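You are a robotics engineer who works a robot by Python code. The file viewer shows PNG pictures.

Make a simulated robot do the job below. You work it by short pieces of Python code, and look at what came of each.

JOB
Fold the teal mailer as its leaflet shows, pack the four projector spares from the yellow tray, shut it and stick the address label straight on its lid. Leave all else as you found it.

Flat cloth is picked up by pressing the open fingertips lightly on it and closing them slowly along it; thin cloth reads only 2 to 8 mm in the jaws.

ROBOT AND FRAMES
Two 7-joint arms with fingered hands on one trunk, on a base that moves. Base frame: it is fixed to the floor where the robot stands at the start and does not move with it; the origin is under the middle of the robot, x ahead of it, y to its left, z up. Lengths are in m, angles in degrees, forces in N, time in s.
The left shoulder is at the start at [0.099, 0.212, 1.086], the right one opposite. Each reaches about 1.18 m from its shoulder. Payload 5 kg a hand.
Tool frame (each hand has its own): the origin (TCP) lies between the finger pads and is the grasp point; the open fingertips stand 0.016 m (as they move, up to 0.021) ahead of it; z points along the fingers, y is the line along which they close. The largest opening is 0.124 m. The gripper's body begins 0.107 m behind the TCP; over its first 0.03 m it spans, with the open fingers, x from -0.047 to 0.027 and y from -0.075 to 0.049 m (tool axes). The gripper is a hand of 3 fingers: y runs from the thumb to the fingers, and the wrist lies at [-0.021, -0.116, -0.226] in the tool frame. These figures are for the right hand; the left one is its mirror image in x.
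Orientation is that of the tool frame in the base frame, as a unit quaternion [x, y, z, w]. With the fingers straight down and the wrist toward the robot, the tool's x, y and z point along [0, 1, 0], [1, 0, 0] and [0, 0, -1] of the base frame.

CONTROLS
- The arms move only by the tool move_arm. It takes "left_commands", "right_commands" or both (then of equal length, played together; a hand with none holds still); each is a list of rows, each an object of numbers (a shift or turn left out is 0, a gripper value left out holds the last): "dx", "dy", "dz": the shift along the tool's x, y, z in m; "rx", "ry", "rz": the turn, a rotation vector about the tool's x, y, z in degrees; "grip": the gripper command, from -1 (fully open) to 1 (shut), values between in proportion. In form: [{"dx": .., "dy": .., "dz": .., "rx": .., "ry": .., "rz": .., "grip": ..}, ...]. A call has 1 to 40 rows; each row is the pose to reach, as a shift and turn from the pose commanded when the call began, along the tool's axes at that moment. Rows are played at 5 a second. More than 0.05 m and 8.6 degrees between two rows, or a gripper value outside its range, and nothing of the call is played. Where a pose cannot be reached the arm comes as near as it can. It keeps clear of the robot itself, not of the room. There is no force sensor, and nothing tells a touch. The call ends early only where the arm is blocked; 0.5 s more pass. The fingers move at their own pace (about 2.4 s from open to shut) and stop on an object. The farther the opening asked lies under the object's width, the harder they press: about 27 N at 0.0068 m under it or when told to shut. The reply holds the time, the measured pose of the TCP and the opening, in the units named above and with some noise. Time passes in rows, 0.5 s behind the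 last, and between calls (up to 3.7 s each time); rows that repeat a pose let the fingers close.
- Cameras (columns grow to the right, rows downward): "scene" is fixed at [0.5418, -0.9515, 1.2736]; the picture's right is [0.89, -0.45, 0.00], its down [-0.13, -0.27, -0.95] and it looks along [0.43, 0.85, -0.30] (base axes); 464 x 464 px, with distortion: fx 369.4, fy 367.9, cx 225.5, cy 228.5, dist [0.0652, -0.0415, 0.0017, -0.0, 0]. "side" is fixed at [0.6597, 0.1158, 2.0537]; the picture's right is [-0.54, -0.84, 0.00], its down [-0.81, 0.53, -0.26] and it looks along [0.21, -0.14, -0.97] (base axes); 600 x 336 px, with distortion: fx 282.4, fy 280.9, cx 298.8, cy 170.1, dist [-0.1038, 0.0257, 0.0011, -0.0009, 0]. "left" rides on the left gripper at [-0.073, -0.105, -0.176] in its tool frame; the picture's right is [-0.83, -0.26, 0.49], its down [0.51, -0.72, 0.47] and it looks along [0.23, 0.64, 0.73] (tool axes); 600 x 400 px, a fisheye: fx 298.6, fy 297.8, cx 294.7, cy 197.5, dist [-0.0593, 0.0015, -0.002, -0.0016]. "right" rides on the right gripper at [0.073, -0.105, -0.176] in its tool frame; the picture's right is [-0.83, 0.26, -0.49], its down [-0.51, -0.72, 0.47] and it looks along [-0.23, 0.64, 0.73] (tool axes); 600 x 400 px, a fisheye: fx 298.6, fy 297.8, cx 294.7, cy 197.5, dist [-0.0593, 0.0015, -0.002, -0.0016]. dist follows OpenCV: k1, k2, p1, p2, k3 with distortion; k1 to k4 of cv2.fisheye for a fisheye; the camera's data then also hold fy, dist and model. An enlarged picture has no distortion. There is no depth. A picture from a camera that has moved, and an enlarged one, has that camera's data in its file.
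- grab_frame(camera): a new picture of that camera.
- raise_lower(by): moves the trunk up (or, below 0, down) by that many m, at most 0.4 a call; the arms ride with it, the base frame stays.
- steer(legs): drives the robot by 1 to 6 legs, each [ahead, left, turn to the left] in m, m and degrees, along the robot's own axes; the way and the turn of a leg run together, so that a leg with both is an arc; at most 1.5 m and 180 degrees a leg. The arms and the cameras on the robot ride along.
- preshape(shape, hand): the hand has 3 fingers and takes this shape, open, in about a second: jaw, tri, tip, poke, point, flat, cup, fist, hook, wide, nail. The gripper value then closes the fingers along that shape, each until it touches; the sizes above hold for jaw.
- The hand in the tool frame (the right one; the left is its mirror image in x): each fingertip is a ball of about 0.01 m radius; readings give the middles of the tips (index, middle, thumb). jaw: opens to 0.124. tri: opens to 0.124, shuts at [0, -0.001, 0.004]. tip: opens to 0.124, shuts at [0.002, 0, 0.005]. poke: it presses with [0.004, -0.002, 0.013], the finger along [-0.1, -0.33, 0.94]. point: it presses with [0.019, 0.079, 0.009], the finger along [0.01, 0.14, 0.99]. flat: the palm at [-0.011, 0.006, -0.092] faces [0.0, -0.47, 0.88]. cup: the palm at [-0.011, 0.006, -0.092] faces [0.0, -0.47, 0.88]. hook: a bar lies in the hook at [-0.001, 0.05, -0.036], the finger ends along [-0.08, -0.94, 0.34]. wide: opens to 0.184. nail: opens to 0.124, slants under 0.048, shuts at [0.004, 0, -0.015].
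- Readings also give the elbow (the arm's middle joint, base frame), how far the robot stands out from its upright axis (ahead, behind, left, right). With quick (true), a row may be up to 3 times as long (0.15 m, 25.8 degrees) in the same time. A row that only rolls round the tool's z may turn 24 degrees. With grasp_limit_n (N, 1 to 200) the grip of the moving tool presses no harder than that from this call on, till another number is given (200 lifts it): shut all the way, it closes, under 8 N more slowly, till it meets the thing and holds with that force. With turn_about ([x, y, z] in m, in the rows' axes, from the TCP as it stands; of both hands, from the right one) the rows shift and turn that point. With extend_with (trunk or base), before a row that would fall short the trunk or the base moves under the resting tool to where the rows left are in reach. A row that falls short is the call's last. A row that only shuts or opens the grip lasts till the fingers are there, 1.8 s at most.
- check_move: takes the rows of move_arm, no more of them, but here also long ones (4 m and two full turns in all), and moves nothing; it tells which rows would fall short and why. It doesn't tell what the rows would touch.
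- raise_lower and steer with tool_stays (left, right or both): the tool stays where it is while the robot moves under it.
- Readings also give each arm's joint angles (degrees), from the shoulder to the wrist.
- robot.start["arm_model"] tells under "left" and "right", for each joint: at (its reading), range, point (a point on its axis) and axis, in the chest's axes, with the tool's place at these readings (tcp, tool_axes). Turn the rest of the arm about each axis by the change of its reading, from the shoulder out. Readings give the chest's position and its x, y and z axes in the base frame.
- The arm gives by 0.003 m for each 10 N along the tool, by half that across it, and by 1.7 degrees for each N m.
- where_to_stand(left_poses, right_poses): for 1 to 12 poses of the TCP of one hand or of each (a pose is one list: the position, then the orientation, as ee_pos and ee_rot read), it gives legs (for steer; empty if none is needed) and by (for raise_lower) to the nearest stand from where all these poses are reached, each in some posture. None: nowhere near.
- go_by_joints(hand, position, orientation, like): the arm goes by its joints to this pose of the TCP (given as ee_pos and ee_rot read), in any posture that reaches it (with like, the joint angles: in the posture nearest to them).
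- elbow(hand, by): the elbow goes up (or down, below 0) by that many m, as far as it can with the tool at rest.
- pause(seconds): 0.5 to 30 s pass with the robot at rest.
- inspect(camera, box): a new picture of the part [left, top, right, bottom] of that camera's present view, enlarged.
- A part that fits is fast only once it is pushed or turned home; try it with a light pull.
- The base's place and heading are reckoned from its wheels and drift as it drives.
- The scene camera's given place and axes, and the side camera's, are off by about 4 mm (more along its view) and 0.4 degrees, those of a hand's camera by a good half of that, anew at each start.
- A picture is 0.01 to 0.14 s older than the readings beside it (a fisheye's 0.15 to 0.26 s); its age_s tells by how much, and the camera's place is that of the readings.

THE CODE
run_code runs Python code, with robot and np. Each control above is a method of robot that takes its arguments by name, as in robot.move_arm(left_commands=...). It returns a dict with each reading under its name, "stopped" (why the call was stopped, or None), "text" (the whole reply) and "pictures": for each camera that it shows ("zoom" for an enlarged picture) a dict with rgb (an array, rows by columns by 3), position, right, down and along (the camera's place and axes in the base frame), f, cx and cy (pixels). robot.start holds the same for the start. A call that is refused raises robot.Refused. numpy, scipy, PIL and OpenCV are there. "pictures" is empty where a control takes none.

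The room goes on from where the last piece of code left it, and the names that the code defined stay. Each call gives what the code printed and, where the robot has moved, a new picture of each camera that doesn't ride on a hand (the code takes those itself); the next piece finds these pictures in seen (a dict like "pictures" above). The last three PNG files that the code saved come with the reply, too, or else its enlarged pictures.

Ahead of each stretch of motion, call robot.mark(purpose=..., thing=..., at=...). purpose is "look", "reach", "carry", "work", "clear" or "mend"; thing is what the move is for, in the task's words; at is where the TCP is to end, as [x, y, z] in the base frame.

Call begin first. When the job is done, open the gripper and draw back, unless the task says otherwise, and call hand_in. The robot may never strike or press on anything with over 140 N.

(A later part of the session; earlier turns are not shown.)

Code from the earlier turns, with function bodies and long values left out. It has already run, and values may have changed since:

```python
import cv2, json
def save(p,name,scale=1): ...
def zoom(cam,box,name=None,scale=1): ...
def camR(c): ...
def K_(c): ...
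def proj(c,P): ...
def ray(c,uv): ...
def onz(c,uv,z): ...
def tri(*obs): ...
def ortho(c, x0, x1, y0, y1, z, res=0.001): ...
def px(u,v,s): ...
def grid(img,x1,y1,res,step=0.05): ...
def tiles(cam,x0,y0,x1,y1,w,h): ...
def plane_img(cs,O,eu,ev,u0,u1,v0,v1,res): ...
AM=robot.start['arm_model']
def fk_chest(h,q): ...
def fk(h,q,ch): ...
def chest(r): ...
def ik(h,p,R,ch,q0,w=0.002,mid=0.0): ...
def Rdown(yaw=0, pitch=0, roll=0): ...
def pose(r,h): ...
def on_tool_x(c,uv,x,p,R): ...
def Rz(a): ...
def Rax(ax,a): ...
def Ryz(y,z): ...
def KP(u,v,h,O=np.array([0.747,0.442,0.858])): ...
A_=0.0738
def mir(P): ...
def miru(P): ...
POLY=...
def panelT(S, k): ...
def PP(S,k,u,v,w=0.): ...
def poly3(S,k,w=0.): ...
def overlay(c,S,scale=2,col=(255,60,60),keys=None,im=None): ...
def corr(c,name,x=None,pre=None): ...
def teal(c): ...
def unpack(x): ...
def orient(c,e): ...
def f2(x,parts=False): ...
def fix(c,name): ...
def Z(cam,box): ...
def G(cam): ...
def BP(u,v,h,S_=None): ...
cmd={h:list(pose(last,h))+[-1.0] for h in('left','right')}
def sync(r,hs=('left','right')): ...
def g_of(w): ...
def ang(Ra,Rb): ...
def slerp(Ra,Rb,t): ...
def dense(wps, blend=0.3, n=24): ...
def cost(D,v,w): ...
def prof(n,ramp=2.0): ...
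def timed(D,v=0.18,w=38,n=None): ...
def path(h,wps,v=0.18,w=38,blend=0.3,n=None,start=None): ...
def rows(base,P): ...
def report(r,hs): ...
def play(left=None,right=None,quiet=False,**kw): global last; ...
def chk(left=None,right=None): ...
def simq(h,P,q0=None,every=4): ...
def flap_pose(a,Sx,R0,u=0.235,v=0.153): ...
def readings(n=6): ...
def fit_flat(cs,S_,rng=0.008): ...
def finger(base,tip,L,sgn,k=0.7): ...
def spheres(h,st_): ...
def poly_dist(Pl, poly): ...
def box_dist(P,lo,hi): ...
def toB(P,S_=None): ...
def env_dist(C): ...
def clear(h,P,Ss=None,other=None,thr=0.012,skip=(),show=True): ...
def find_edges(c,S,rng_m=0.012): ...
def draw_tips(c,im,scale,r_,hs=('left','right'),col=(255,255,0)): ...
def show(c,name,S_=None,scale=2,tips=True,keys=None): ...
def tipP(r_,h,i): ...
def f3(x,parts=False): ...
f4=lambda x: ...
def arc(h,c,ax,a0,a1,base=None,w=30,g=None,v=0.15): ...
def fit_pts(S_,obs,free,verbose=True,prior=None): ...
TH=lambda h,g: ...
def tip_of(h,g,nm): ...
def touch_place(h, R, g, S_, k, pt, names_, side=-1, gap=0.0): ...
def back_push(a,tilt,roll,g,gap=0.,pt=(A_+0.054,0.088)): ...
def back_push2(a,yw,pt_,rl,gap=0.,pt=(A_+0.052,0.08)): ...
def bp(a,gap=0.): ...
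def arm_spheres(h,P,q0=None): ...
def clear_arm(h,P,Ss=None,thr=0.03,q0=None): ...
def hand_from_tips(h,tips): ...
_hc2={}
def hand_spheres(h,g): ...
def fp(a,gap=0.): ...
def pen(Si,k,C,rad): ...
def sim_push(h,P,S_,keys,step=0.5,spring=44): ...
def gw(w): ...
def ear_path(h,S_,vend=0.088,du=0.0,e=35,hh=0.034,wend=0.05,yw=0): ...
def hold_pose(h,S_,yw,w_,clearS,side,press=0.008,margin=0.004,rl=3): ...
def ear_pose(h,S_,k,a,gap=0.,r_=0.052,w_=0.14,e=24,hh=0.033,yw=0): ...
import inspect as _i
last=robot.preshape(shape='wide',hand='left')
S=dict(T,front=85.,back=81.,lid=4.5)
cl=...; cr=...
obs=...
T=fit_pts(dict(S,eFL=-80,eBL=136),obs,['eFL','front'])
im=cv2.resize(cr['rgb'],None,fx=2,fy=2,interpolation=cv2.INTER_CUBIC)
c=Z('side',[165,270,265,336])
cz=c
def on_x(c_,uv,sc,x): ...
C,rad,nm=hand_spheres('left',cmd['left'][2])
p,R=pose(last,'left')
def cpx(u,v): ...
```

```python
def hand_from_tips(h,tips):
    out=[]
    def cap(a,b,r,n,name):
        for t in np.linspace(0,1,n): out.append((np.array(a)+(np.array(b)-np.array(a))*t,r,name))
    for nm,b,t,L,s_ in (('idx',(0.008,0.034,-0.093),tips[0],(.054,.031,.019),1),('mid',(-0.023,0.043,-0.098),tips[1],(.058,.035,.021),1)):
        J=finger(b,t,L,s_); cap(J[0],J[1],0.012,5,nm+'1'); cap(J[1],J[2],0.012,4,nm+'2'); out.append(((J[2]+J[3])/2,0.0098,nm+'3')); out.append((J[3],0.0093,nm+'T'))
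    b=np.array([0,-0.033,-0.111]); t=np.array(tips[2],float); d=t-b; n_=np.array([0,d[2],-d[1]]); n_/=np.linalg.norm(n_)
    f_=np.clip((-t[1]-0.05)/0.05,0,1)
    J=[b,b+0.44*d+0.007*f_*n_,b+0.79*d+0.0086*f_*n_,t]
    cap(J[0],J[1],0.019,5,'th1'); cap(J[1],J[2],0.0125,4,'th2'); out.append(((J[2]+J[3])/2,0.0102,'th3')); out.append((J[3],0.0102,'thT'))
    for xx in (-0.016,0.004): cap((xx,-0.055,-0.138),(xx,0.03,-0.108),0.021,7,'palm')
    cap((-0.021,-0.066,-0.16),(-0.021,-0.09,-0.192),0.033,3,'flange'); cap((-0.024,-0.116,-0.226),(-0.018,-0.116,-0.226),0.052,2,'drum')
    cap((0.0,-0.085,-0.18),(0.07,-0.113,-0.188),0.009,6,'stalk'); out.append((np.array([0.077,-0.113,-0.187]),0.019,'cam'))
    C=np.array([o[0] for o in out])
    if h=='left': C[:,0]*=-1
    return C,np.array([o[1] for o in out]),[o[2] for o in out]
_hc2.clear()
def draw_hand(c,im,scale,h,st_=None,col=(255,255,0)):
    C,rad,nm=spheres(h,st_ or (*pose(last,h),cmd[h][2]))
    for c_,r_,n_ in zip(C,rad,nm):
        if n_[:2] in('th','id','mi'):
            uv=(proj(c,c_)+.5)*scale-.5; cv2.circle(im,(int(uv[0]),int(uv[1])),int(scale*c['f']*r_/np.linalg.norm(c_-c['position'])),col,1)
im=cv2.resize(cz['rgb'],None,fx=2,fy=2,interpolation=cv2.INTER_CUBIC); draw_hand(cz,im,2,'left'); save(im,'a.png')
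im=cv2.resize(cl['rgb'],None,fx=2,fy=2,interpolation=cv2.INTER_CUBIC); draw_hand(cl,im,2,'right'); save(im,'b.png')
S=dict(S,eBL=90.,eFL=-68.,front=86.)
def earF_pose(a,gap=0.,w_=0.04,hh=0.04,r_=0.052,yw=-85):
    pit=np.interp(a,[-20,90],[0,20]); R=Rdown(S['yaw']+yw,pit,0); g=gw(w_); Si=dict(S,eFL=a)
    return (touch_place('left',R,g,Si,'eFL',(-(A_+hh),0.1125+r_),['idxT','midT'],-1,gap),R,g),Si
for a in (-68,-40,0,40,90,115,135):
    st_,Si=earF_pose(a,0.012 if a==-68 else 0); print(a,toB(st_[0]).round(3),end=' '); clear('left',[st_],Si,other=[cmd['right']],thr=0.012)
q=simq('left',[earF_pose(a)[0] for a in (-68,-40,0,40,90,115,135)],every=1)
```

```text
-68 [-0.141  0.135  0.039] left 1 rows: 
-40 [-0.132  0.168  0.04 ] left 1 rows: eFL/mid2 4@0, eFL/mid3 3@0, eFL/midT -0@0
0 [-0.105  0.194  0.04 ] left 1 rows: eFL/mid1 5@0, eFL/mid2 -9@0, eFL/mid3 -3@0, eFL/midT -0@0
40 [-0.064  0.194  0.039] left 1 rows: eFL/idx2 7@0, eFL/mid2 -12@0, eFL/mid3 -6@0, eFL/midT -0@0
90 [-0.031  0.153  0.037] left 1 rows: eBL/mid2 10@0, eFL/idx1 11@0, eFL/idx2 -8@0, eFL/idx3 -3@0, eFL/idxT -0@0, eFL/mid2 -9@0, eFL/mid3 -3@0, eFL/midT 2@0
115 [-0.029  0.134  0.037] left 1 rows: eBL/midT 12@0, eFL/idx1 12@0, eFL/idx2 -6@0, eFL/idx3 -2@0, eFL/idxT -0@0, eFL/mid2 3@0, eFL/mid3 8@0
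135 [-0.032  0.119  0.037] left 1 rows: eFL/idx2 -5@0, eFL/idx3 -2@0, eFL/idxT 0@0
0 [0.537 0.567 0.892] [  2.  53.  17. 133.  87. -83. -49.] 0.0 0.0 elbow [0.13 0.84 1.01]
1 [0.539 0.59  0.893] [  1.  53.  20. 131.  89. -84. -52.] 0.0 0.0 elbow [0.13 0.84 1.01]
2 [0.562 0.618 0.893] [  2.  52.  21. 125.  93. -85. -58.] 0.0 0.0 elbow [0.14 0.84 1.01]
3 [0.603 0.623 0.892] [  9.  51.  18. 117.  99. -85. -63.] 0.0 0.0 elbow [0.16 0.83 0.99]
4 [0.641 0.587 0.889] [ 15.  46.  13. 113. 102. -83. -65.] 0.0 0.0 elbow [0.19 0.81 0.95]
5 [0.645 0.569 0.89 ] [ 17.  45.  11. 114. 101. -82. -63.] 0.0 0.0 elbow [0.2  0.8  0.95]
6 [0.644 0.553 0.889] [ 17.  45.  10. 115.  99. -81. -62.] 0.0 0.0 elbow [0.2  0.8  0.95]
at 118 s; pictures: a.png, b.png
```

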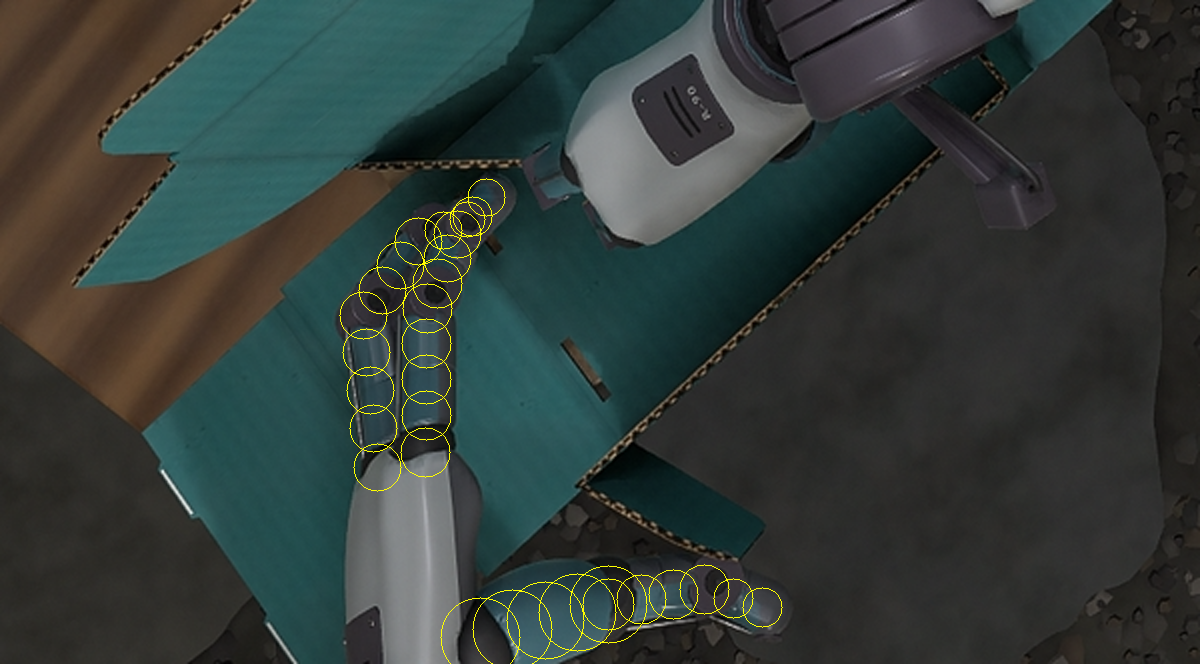

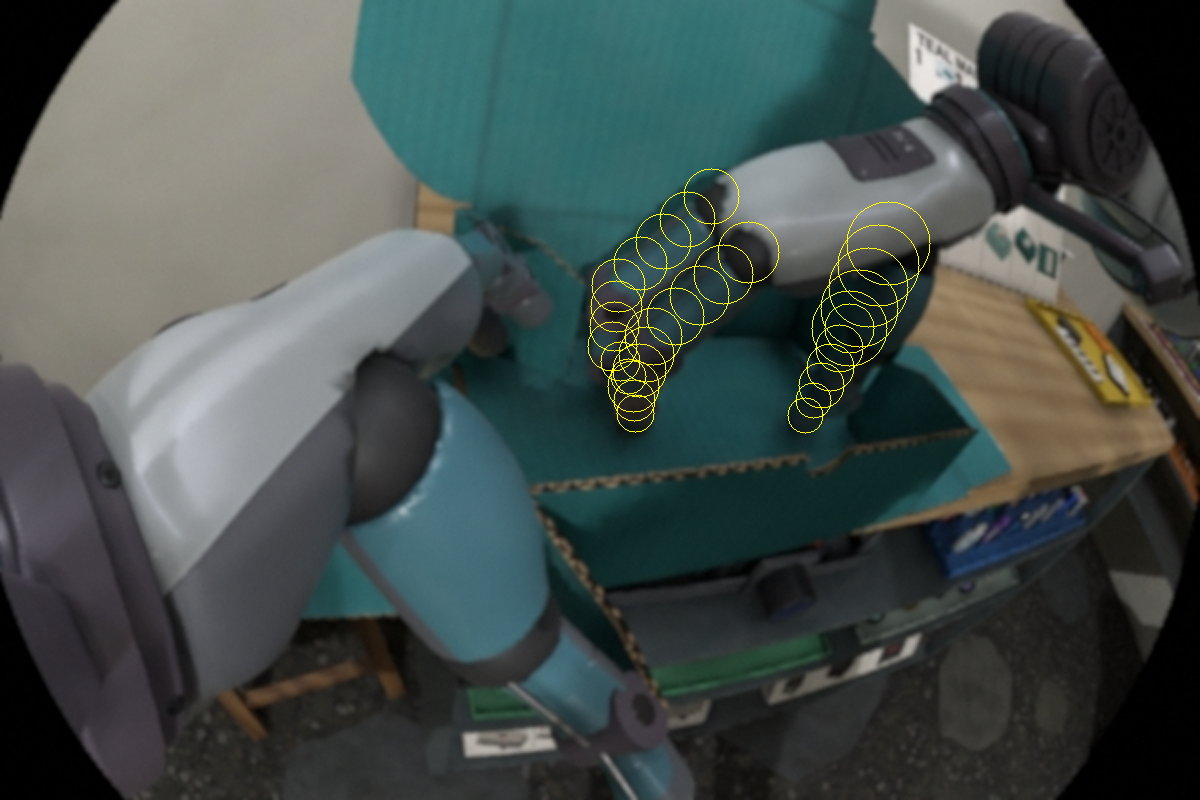

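```python
src=_i.getsource(hand_from_tips).replace("f_=np.clip((-t[1]-0.05)/0.05,0,1)","f_=np.interp(-t[1],[0.05,0.072,0.1],[-1.5,-0.9,1])")
exec(src); _hc2.clear()
print(AM['left']['range'])
def earF_pose(a,gap=0.,hh=0.036,r_=0.052,yw=-75):
    pit=np.interp(a,[-30,80],[0,32]); w_=np.interp(a,[-40,60],[0.05,0.018]); R=Rdown(S['yaw']+yw,pit,0); g=gw(w_); Si=dict(S,eFL=a); hh=np.interp(a,[-30,80],[hh,0.043])
    return (touch_place('left',R,g,Si,'eFL',(-(A_+hh),0.1125+r_),['idxT','midT'],-1,gap),R,g),Si
for a in (-68,-40,0,40,90,115,135):
    st_,Si=earF_pose(a,0.014 if a==-68 else 0); print(a,toB(st_[0]).round(3),end=' '); clear('left',[st_],Si,other=[cmd['right']],thr=0.012)
f0=earF_pose(-68,0.014)[0]
c0=cmd['left']; b0=toB(c0[0])
hov=(f0[0]+[0,0,0.055],f0[1],f0[2])
PA=path('left',[(BP(b0[0]-0.008,b0[1]+0.03,b0[2]+0.002),None,None),(BP(b0[0]-0.012,b0[1]+0.075,b0[2]+0.012),None,None),(BP(b0[0]-0.03,b0[1]+0.10,0.095),slerp(c0[1],f0[1],0.25),gw(0.13)),(BP(-0.125,0.15,0.105),slerp(c0[1],f0[1],0.8),gw(0.06)),hov],v=0.16,w=38,blend=0.4)
Ss=[dict(S,eBL=max(90,136-12*i),eFL=min(-68,-113+10*i)) for i in range(len(PA))]
clear('left',PA,S,other=[cmd['right']],thr=0.012); q=simq('left',PA); chk(PA)
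for st_ in PA: print(toB(st_[0]).round(3),round(st_[2],2), toB(spheres('left',st_)[0][spheres('left',st_)[2].index('thT')]).round(3), toB(spheres('left',st_)[0][spheres('left',st_)[2].index('idxT')]).round(3))
```

```text
[[-66.0, 170.0], [-23.0, 147.0], [-147.0, 147.0], [2.0, 144.0], [-164.0, 164.0], [-115.0, 115.0], [-172.0, 172.0]]
-68 [-0.149  0.135  0.035] left 1 rows: 
-40 [-0.139  0.171  0.036] left 1 rows: eFL/mid1 7@0, eFL/mid2 1@0, eFL/mid3 1@0, eFL/midT -0@0
0 [-0.11   0.191  0.035] left 1 rows: eFL/mid1 6@0, eFL/mid2 -12@0, eFL/mid3 -4@0, eFL/midT -0@0
40 [-0.066  0.184  0.037] left 1 rows: eFL/idx2 5@0, eFL/idx3 11@0, eFL/mid2 -13@0, eFL/mid3 -6@0, eFL/midT 0@0
90 [-0.033  0.143  0.039] left 1 rows: eFL/idx2 -5@0, eFL/idx3 -2@0, eFL/idxT 0@0, eFL/mid2 -0@0, eFL/mid3 3@0, eFL/midT 6@0
115 [-0.03   0.124  0.04 ] left 1 rows: eBL/mid2 9@0, eBL/mid3 11@0, eBL/midT 11@0, eFL/idx2 -4@0, eFL/idx3 -1@0, eFL/idxT 0@0, eFL/mid2 11@0
135 [-0.034  0.107  0.039] left 1 rows: eFL/idx2 -3@0, eFL/idx3 -1@0, eFL/idxT 0@0
left 16 rows: eBL/idx1 10@0, eBL/idx2 -11@0, eBL/idx3 -2@0, eBL/idxT 4@1, eBL/mid2 5@0, eBL/mid3 -1@0, eBL/midT -8@0, eFL/th1 -4@0, eFL/th2 -3@0, eFL/th3 9@1
0 [0.614 0.521 0.883] [ -3.  31.  21. 133.  66. -60.  28.] 0.0 0.0 elbow [0.05 0.71 0.91]
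4 [0.585 0.594 0.927] [ -7.  38.  33. 130.  83. -66.  11.] 0.0 0.0 elbow [0.05 0.77 0.95]
8 [0.565 0.589 0.952] [ -5.  46.  33. 132.  90. -73.  -9.] 0.0 0.0 elbow [0.08 0.82 0.99]
12 [0.544 0.569 0.955] [ -3.  54.  28. 136.  90. -77. -27.] 0.0 0.0 elbow [0.12 0.85 1.03]
15 [0.526 0.554 0.943] [ -3.  57.  24. 140.  87. -78. -35.] 0.0 0.0 elbow [0.12 0.87 1.04]
every row is in reach
left fingertips at the last pose, as now bent (base frame): [[0.556, 0.461, 0.961], [0.58, 0.469, 0.96], [0.49, 0.649, 0.961]]
[-0.066  0.091  0.03 ] -0.96 [-0.167  0.104  0.043] [0.033 0.097 0.048]
[-0.072  0.121  0.034] -0.96 [-0.172  0.134  0.047] [0.028 0.127 0.053]
[-0.075  0.149  0.044] -0.92 [-0.174  0.163  0.055] [0.023 0.152 0.061]
[-0.08  0.16  0.06] -0.77 [-0.171  0.176  0.063] [0.01  0.149 0.075]
[-0.085  0.167  0.075] -0.62 [-0.168  0.185  0.071] [-0.005  0.145  0.087]
[-0.091  0.171  0.087] -0.46 [-0.165  0.193  0.079] [-0.02   0.14   0.097]
[-0.096  0.171  0.094] -0.32 [-0.162  0.198  0.083] [-0.036  0.134  0.103]
[-0.101  0.169  0.098] -0.2 [-0.158  0.2    0.086] [-0.051  0.128  0.106]
[-0.107  0.165  0.099] -0.08 [-0.155  0.199  0.088] [-0.065  0.122  0.107]
[-0.112  0.161  0.101] 0.04 [-0.152  0.197  0.091] [-0.079  0.117  0.106]
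[-0.117  0.157  0.102] 0.15 [-0.149  0.193  0.093] [-0.093  0.114  0.106]
[-0.122  0.152  0.104] 0.27 [-0.147  0.189  0.096] [-0.106  0.111  0.105]
[-0.129  0.147  0.102] 0.36 [-0.148  0.183  0.096] [-0.119  0.108  0.101]
[-0.139  0.141  0.097] 0.41 [-0.152  0.176  0.092] [-0.134  0.104  0.094]
[-0.146  0.137  0.092] 0.44 [-0.157  0.171  0.088] [-0.145  0.101  0.088]
[-0.149  0.135  0.09 ] 0.46 [-0.158  0.169  0.087] [-0.148  0.099  0.086]
at 118 s; pictures: scene, side
```

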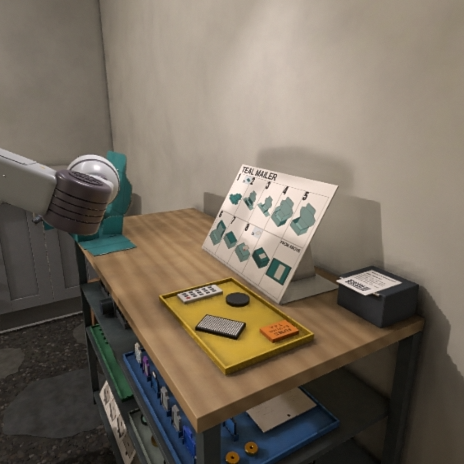

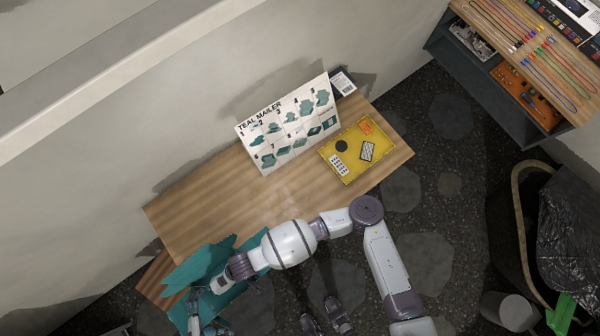

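```python
robot.mark(purpose='mend',thing='teal mailer: front-left ear bent outward',at=[float(x) for x in PA[-1][0]])
play(PA)
cz=Z('side',[165,240,295,336]); show(cz,'a.png',S,scale=2)
cl=G('left'); show(cl,'b.png',S,scale=2)
cr=G('right'); show(cr,'c.png',S,scale=2)
```

```text
t 121.7 rows 16
left pos [0.5273 0.5551 0.9451] err mm [1.  0.7 2.1] deg [ 0.2 -0.1 -0.2] w 0.0496 q [-3.3, 57.7, 24.0, 139.6, 87.4, -77.0, -35.1] 
   tips [[-0.0074, 0.0327, 0.0054], [0.0159, 0.0335, 0.0036], [-0.0002, -0.0365, 0.0045]]
at 122 s; pictures: scene, side, a.png, b.png, c.png
```

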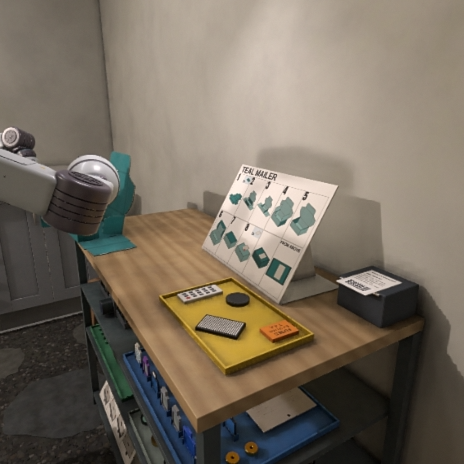

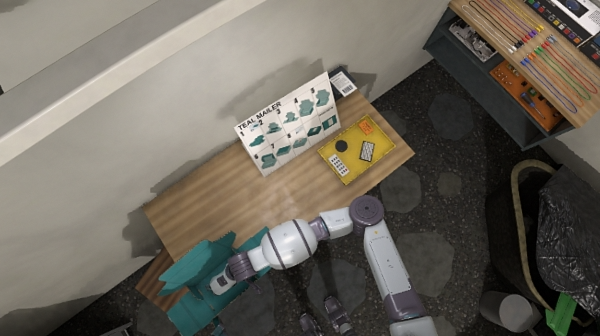

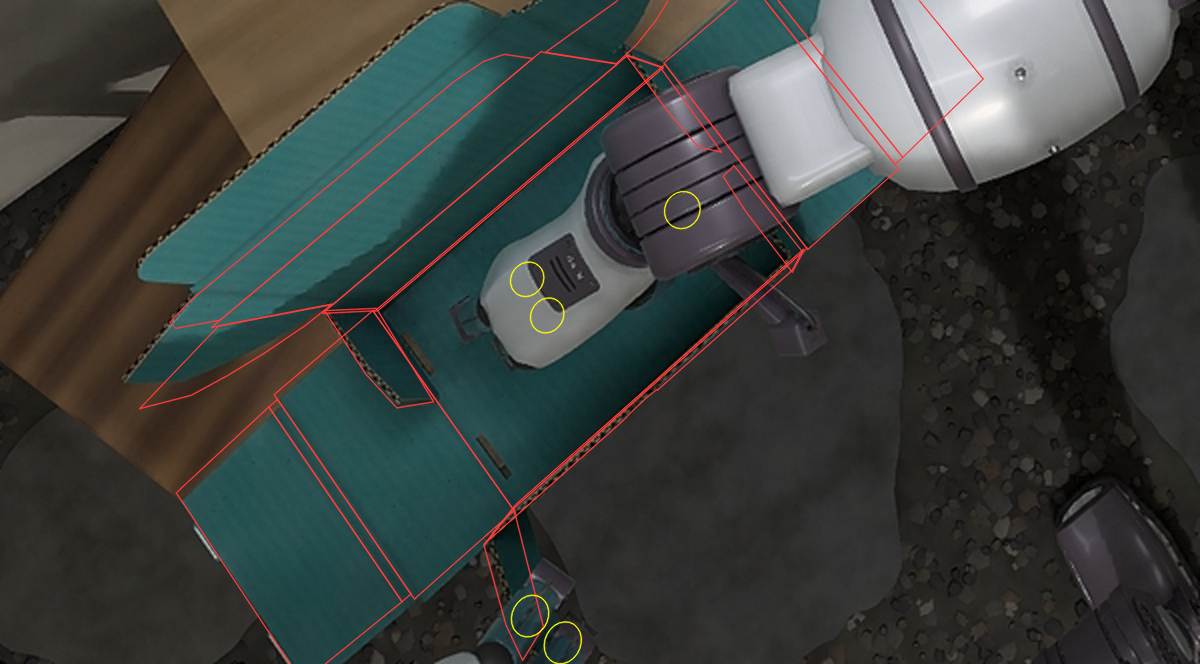

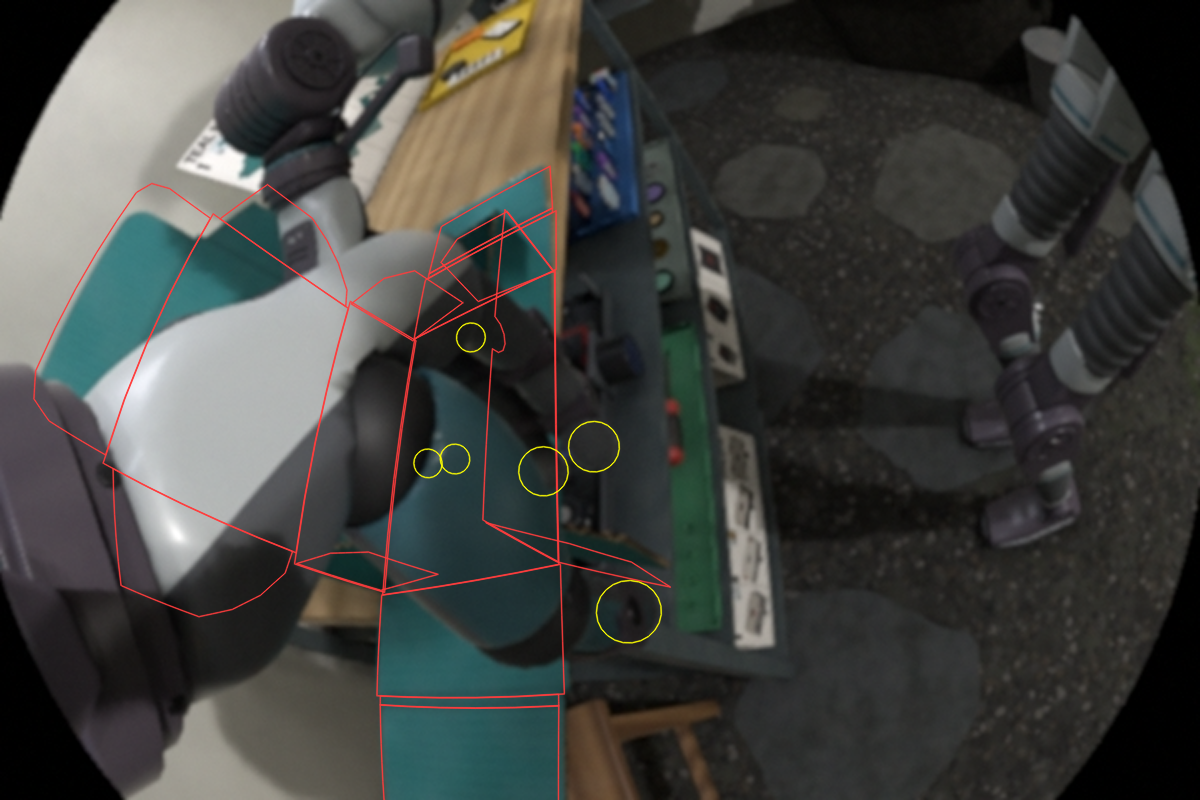

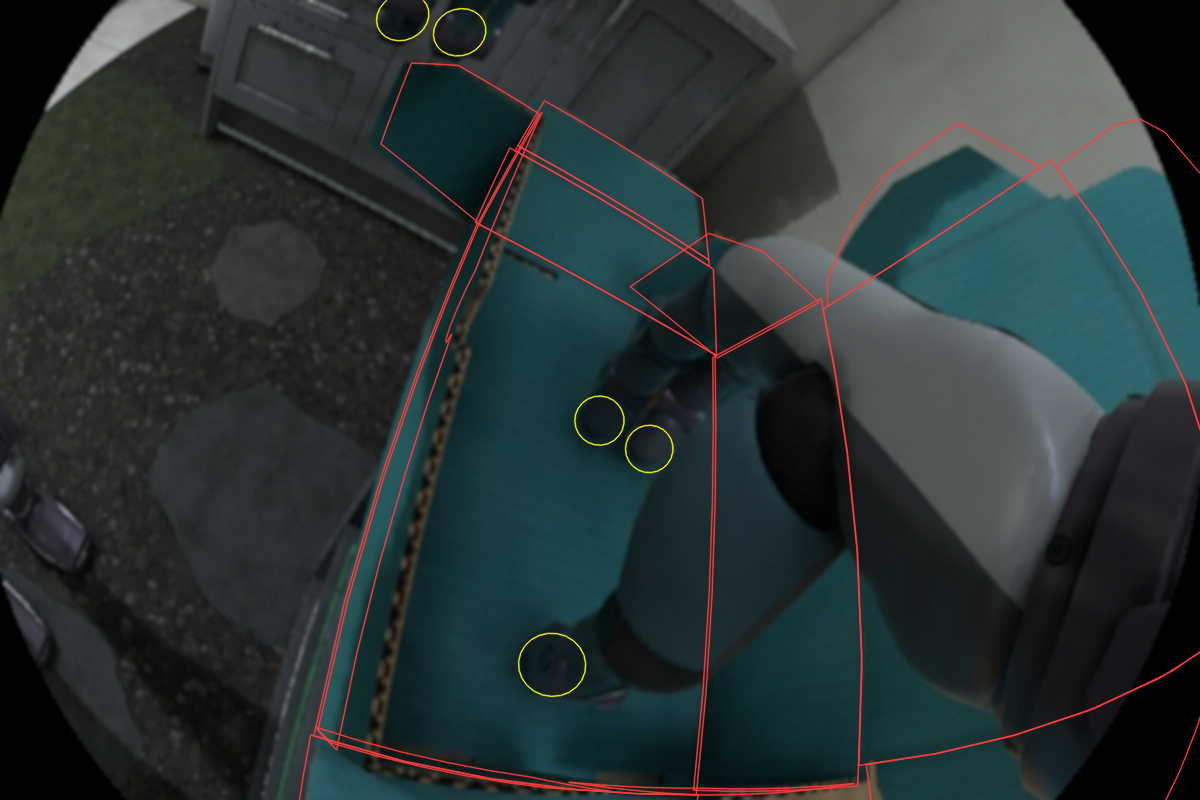

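```python
obs=[(cz,2,(124,379),'fL',(0.2618,0.1675)),(cr,2,(966,146),'fL',(0.2618,0.1675)),(cr,2,(1060,197),'lid',(0.2908,0.1047)),(cz,2,(192,285),'lid',(0.2908,0.1047)),(cz,2,(326,311),'back',(0.1461,0.1125)),(cr,2,(373,141),'eFL',(-0.0774,0.1816)),(cr,2,(545,117),'front',(-0.1458,0.1125)),(cr,2,(372,772),'front',(-0.1458,-0.1125)),(cz,2,(398,405),'eBL',(0.1283,0.1816)),(cz,2,(179,492),'iL',(0.0678,0.2654)),(cr,2,(700,198),'iL',(0.0678,0.2654))]
T=fit_pts(S,obs,['x','y','yaw','back','lid','fL','eFL','front','eBL'])
S=dict(T)
f0=earF_pose(S['eFL'],0.012)[0]
E_=[f0]+[earF_pose(a,0.012*max(0,1-(a-S['eFL'])/12))[0] for a in np.linspace(S['eFL']+4,133,50)]
P=path('left',[(f0[0]+[0,0,0.03],f0[1],f0[2]),f0],v=0.12)+timed(E_,v=0.10)
Ss,who=sim_push('left',P,dict(S,eFL=S['eFL']),['eFL'])
print([ (round(s['eFL']),w['eFL'] and w['eFL'][0]) for s,w in zip(Ss,who)])
o=clear('left',P,Ss,other=[cmd['right']],thr=0.012); chk(P)
```

```text
{'x': 0.6914, 'y': 0.4368, 'yaw': 7.6, 'back': 80.5, 'lid': -4.3, 'fL': 2.5, 'eFL': -71.7, 'front': 89.9, 'eBL': 89.7} res mm [1.2 3.1 2.3 1.6 1.3 0.9 2.1 1.3 0.5 0.9 0.2]
[(-72, None), (-72, None), (-72, None), (-72, None), (-72, None), (-50, 'midT'), (-22, 'mid2'), (8, 'mid2'), (29, 'mid2'), (44, 'mid2'), (59, 'mid2'), (72, 'mid2'), (90, 'idx2'), (115, 'idx2'), (132, 'idx2'), (138, 'idx2')]
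left 16 rows: eBL/mid2 5@13, eBL/mid3 7@13, eBL/midT 8@13, eFL/idx2 0@12, eFL/idx3 3@15, eFL/idxT 4@15, eFL/mid1 6@6, eFL/mid2 0@11, eFL/mid3 3@6, eFL/midT 0@5
every row is in reach
left fingertips at the last pose, as now bent (base frame): [[0.653, 0.51, 0.903], [0.675, 0.519, 0.904], [0.638, 0.567, 0.867]]
at 122 s; pictures: scene, side
```

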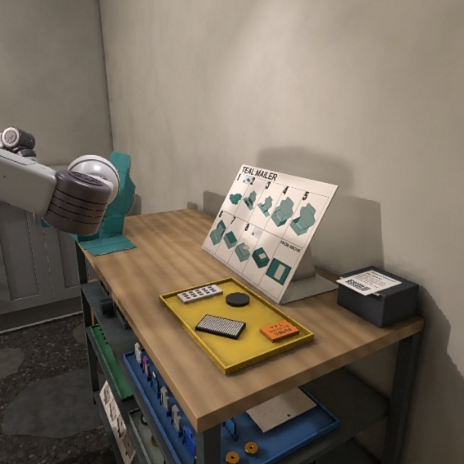

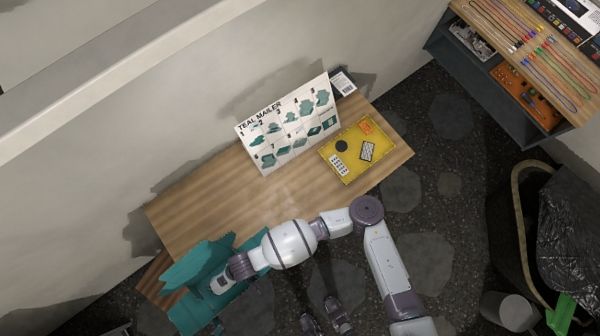

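```python
E_=[f0]+[earF_pose(a,0.012*max(0,1-(a-S['eFL'])/12))[0] for a in np.linspace(S['eFL']+4,131,50)]
P=path('left',[(f0[0]+[0,0,0.03],f0[1],f0[2]),f0],v=0.12)+timed(E_,v=0.08)
robot.mark(purpose='mend',thing='teal mailer: front-left ear',at=[float(x) for x in P[-1][0]])
play(P)
St=dict(S,eFL=135)
cz=Z('side',[165,240,295,336]); show(cz,'a.png',St,scale=2)
cl=G('left'); show(cl,'b.png',St,scale=2)
cr=G('right'); show(cr,'c.png',St,scale=2)
```

```text
t 126.0 rows 19
left pos [0.6492 0.543  0.8895] err mm [1.7 0.7 0.7] deg [-0.2 -0.2 -0.2] w 0.0178 q [8.8, 41.8, 14.7, 115.6, 105.9, -68.8, -64.9] 
   tips [[-0.0091, 0.0195, 0.0044], [0.016, 0.0188, 0.0047], [0.0, -0.0204, 0.0047]]
at 126 s; pictures: scene, side, a.png, b.png, c.png
```

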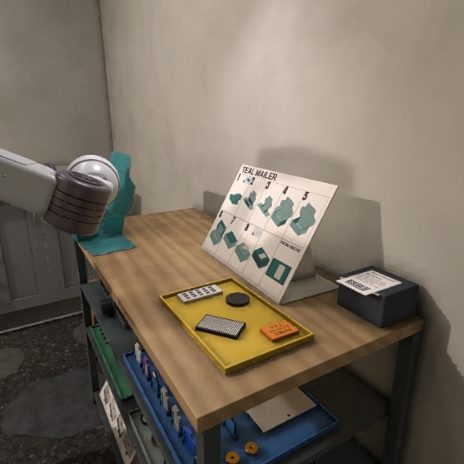

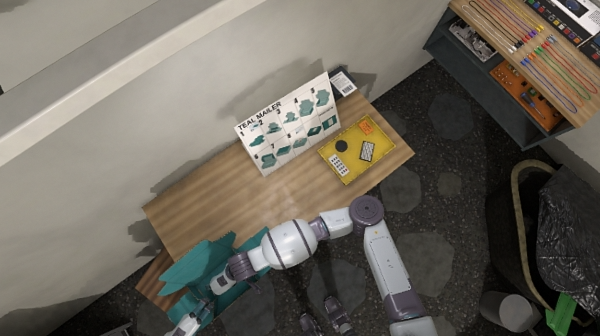

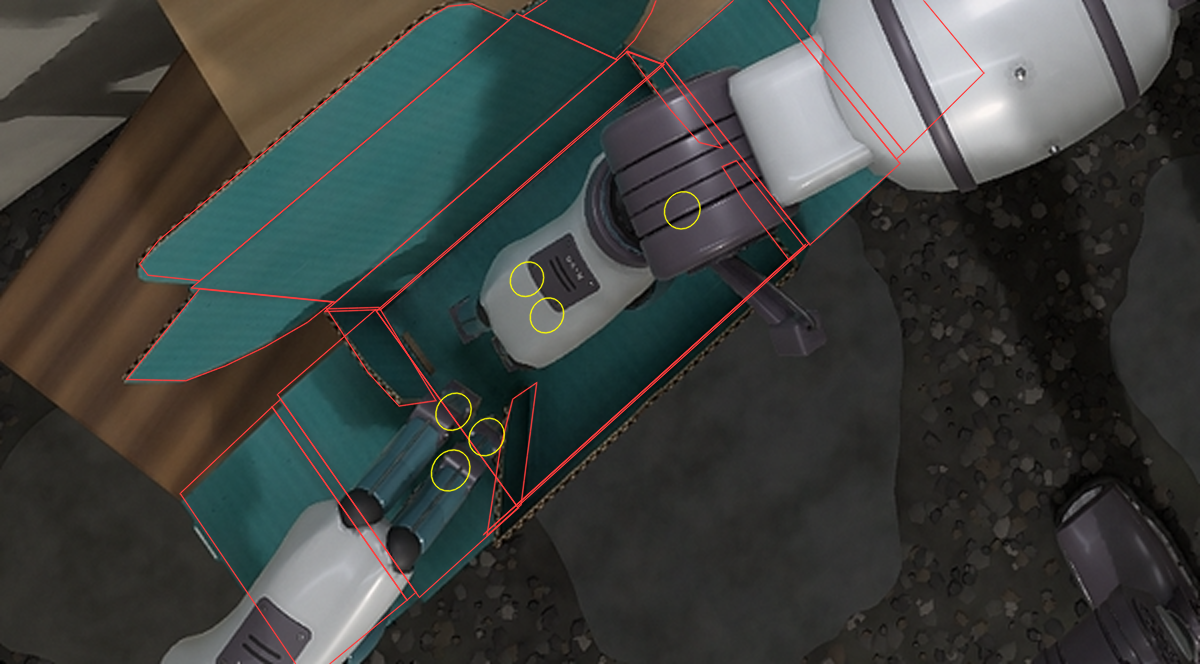

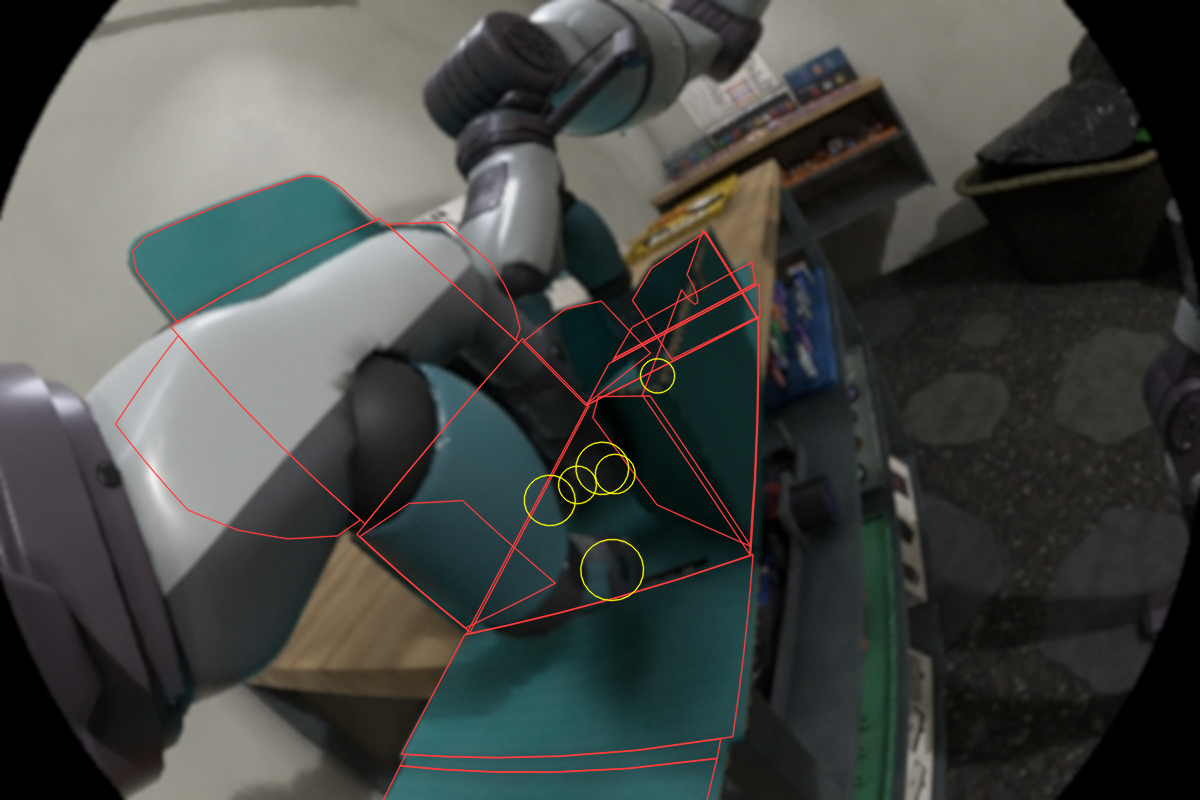

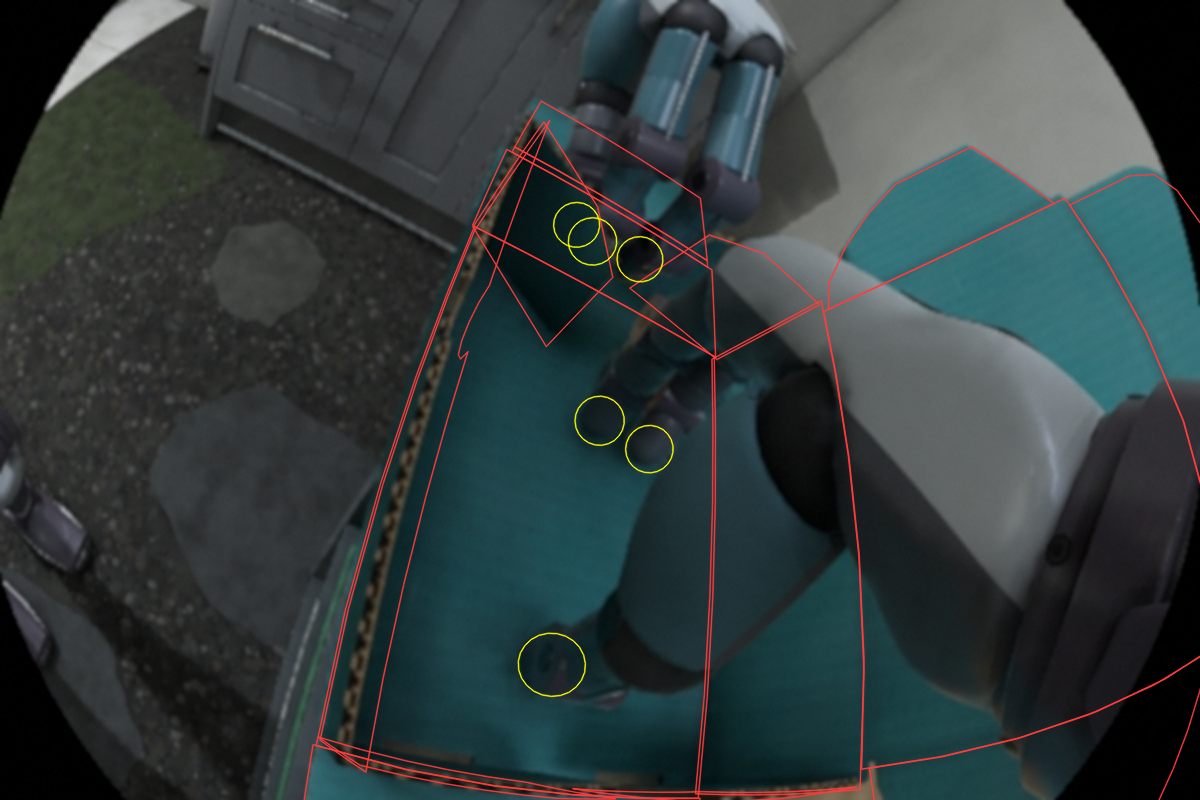

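```python
from scipy.optimize import minimize
S=dict(S,eFL=87.,front=86.)
L1,L2,L3=0.0742,0.0065,0.0726
def chain(th):
    a=np.radians(np.cumsum(th)); p=[np.array([0.1146,-0.001])]
    for l,x in zip((L1,L2,L3),a): p.append(p[-1]+l*np.array([np.cos(x),np.sin(x)]))
    return np.array(p)
def tip2d(th,rho,off=0.0103):
    p=chain(th); a=np.radians(sum(th)); return p[2]+rho*np.array([np.cos(a),np.sin(a)])+off*np.array([np.sin(a),-np.cos(a)])
def wall_pose(h,S_,tip,pit,w_,u0=0.,roll=0.):
    sg=1 if h=='left' else -1; R=Rdown(S_['yaw']-90*sg,pit,roll); g=gw(w_); C,rad,nm=hand_spheres(h,g); c=(C[nm.index('idxT')]+C[nm.index('midT')])/2
    return (BP(u0,sg*tip[0],tip[1],S_)-R@c,R,g)
def segd(C,a,b):
    t=np.clip((C-a)@(b-a)/((b-a)@(b-a)),0,1); return np.linalg.norm(C-a-t[:,None]*(b-a),axis=1)
def sim_wall(h,P,S_,th0=(0,0,0),r0=(0,0,0),sub=6,start=None,hard=0.0):
    sg=1 if h=='left' else -1; th=np.array(th0,float); rs=np.array(r0,float); out=[]; prev=start or P[0]
    for st_ in P:
        for t in np.linspace(0,1,sub+1)[1:]:
            s_=(prev[0]+(st_[0]-prev[0])*t,slerp(prev[1],st_[1],t),prev[2]+(st_[2]-prev[2])*t)
            C,rad,nm=spheres(h,s_); Q=toB(C,S_); m=np.abs(Q[:,0])<0.075; Q2=np.c_[Q[m,1]*sg,Q[m,2]]; rd=rad[m]+0.001; nn=[n for n,k in zip(nm,m) if k]
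            def En(x):
                d=np.abs(x-rs); e=np.where(d<45,d*d/90,d-22.5).sum()/57.3*0.25; p=chain(x)
                for i in range(3): e+=2e3*(np.minimum(0,segd(Q2,p[i],p[i+1])-rd)**2).sum()
                e+=0.002*max(0,x[0]-90)**2+0.002*max(0,x[1]-97)**2+0.002*max(0,x.sum()-272)**2+2e-6*((x-th)**2).sum()
                return e*100
            th=minimize(En,th,method='L-BFGS-B',bounds=[(a-12,a+12) for a in th]).x
            rs=np.clip(rs,th-45,th+45)
        p=chain(th); D=np.array([segd(Q2,p[i],p[i+1])-rd for i in range(3)]); con=[(nn[j],i,round(float(np.linalg.norm(Q2[j]-p[i])),3)) for i,j in zip(*np.where(D<0.0003))]
        out.append((th.copy(),con,Q2,rd)); prev=st_
    return out
KEY=[((0,0,0),0.045,85,0.05),((25,10,9),0.045,80,0.05),((45,18,16),0.047,66,0.05),((70,18,16),0.048,52,0.05),((90,18,16),0.048,42,0.05),((90,30,28),0.047,35,0.05),((90,46,44),0.045,30,0.05),((90,68,45),0.044,20,0.046),((90,90,45),0.044,10,0.038),((90,90,70),0.043,3,0.023),((90,90,90),0.042,0,0.008)]
def key_poses(h,S_,K,n=5,u0=0.):
    out=[]
    for a,b in zip(K[:-1],K[1:]):
        for t in np.linspace(0,1,n+1)[(0 if a is K[0] else 1):]:
            th=np.array(a[0])*(1-t)+np.array(b[0])*t; v=[a[i]*(1-t)+b[i]*t for i in (1,2,3)]
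            out.append(wall_pose(h,S_,tip2d(th,v[0]),v[1],v[2],u0))
    return out
D=key_poses('left',S,KEY)
und=wall_pose('left',S,(0.24,-0.04),85,0.05)
P=timed([und]+D,v=0.09)
o=sim_wall('left',P,S)
for i,(th,con,_,_) in enumerate(o): print(i,th.round(0),con)
def draw2d(o,idx,name):
    im=np.full((700,1200,3),255,np.uint8)
    for j,i in enumerate(idx):
        ox,oy=(j%4)*300,(j//4)*233; f=lambda q:(int(ox+(q[0]-0.02)*850),int(oy+175-q[1]*850))
        th,con,Q2,rd=o[i]; p=chain(th); cv2.line(im,f((0.02,0)),f(p[0]),(0,120,120),2)
        for a,b in zip(p[:-1],p[1:]): cv2.line(im,f(a),f(b),(0,120,120),2)
        for q,r_ in zip(Q2,rd):
            if q[0]<0.36 and -0.07<q[1]<0.2: cv2.circle(im,f(q),int(r_*850),(200,80,80),1)
        cv2.putText(im,str(i),(ox+5,oy+20),0,0.6,(0,0,0),1)
    save(im,name)
draw2d(o,np.round(np.linspace(0,len(o)-1,12)).astype(int),'a.png')
q=simq('left',P)
```

```text
0 [2. 1. 1.] [('mid2', np.int64(2), 0.08)]
1 [6. 3. 3.] [('mid2', np.int64(2), 0.08)]
2 [10.  5.  5.] [('mid2', np.int64(2), 0.071)]
3 [-0.  0.  0.] []
4 [-0.  0.  0.] []
5 [-0.  0.  0.] []
6 [5. 2. 2.] [('thT', np.int64(2), 0.043)]
7 [12.  4.  4.] [('thT', np.int64(2), 0.038)]
8 [19.  6.  5.] [('thT', np.int64(2), 0.033)]
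9 [26.  8.  7.] [('thT', np.int64(2), 0.028)]
10 [35. 10.  8.] [('thT', np.int64(2), 0.024)]
11 [44. 11.  8.] [('thT', np.int64(2), 0.02)]
12 [54.  9.  6.] [('thT', np.int64(2), 0.016)]
13 [65.  7.  4.] [('thT', np.int64(2), 0.013)]
14 [76.  5.  1.] [('thT', np.int64(1), 0.014), ('thT', np.int64(2), 0.011)]
15 [84.  0. -0.] [('thT', np.int64(0), 0.074), ('thT', np.int64(1), 0.011)]
16 [88.  0. -0.] [('thT', np.int64(0), 0.059)]
17 [89.  0. -0.] [('thT', np.int64(0), 0.052)]
18 [85.  7. 11.] [('thT', np.int64(0), 0.047), ('palm', np.int64(2), 0.091), ('palm', np.int64(2), 0.092), ('palm', np.int64(2), 0.091), ('palm', np.int64(2), 0.092)]
19 [79. 18. 27.] [('th3', np.int64(0), 0.056), ('thT', np.int64(0), 0.043), ('idx1', np.int64(2), 0.082), ('idx1', np.int64(2), 0.076), ('palm', np.int64(2), 0.091), ('palm', np.int64(2), 0.091)]
20 [77. 18. 41.] [('th2', np.int64(0), 0.077), ('th3', np.int64(0), 0.051), ('thT', np.int64(0), 0.038), ('th2', np.int64(1), 0.013), ('idx1', np.int64(2), 0.079), ('idx1', np.int64(2), 0.072), ('palm', np.int64(2), 0.087), ('palm', np.int64(2), 0.087)]
21 [77. 23. 39.] [('th2', np.int64(0), 0.075), ('th3', np.int64(0), 0.049), ('thT', np.int64(0), 0.036), ('th2', np.int64(1), 0.013), ('idx1', np.int64(2), 0.074), ('idx1', np.int64(2), 0.066), ('mid1', np.int64(2), 0.084), ('mid1', np.int64(2), 0.076), ('palm', np.int64(2), 0.083), ('palm', np.int64(2), 0.083)]
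22 [78. 24. 37.] [('th3', np.int64(0), 0.049), ('thT', np.int64(0), 0.035), ('idx1', np.int64(2), 0.072), ('idx1', np.int64(2), 0.064), ('mid1', np.int64(2), 0.082), ('mid1', np.int64(2), 0.074), ('palm', np.int64(2), 0.081), ('palm', np.int64(2), 0.081)]
0 [0.655 0.682 0.787] [  33.   40.  -10.   48.  161. -115. -108.] 0.0003 0.2 elbow [0.3  0.75 0.92]
4 [0.655 0.679 0.857] [  26.   38.    6.   64.  154. -108.  -96.] 0.0 0.0 elbow [0.26 0.75 0.91]
8 [0.659 0.647 0.919] [ 20.  43.  10.  83. 148. -95. -91.] 0.0 0.0 elbow [0.22 0.79 0.94]
12 [0.667 0.589 0.955] [ 18.  50.   8.  99. 136. -81. -82.] 0.0 0.0 elbow [0.21 0.83 0.98]
16 [0.675 0.533 0.931] [ 23.  56.  -2. 109. 120. -71. -71.] 0.0 0.0 elbow [0.24 0.85 1.02]
20 [0.674 0.541 0.892] [ 35.  61. -17. 116.  95. -74. -53.] 0.0 0.0 elbow [0.29 0.87 1.06]
22 [0.673 0.547 0.889] [ 36.  62. -18. 116.  92. -75. -52.] 0.0 0.0 elbow [0.29 0.87 1.06]
at 126 s; pictures: a.png
```

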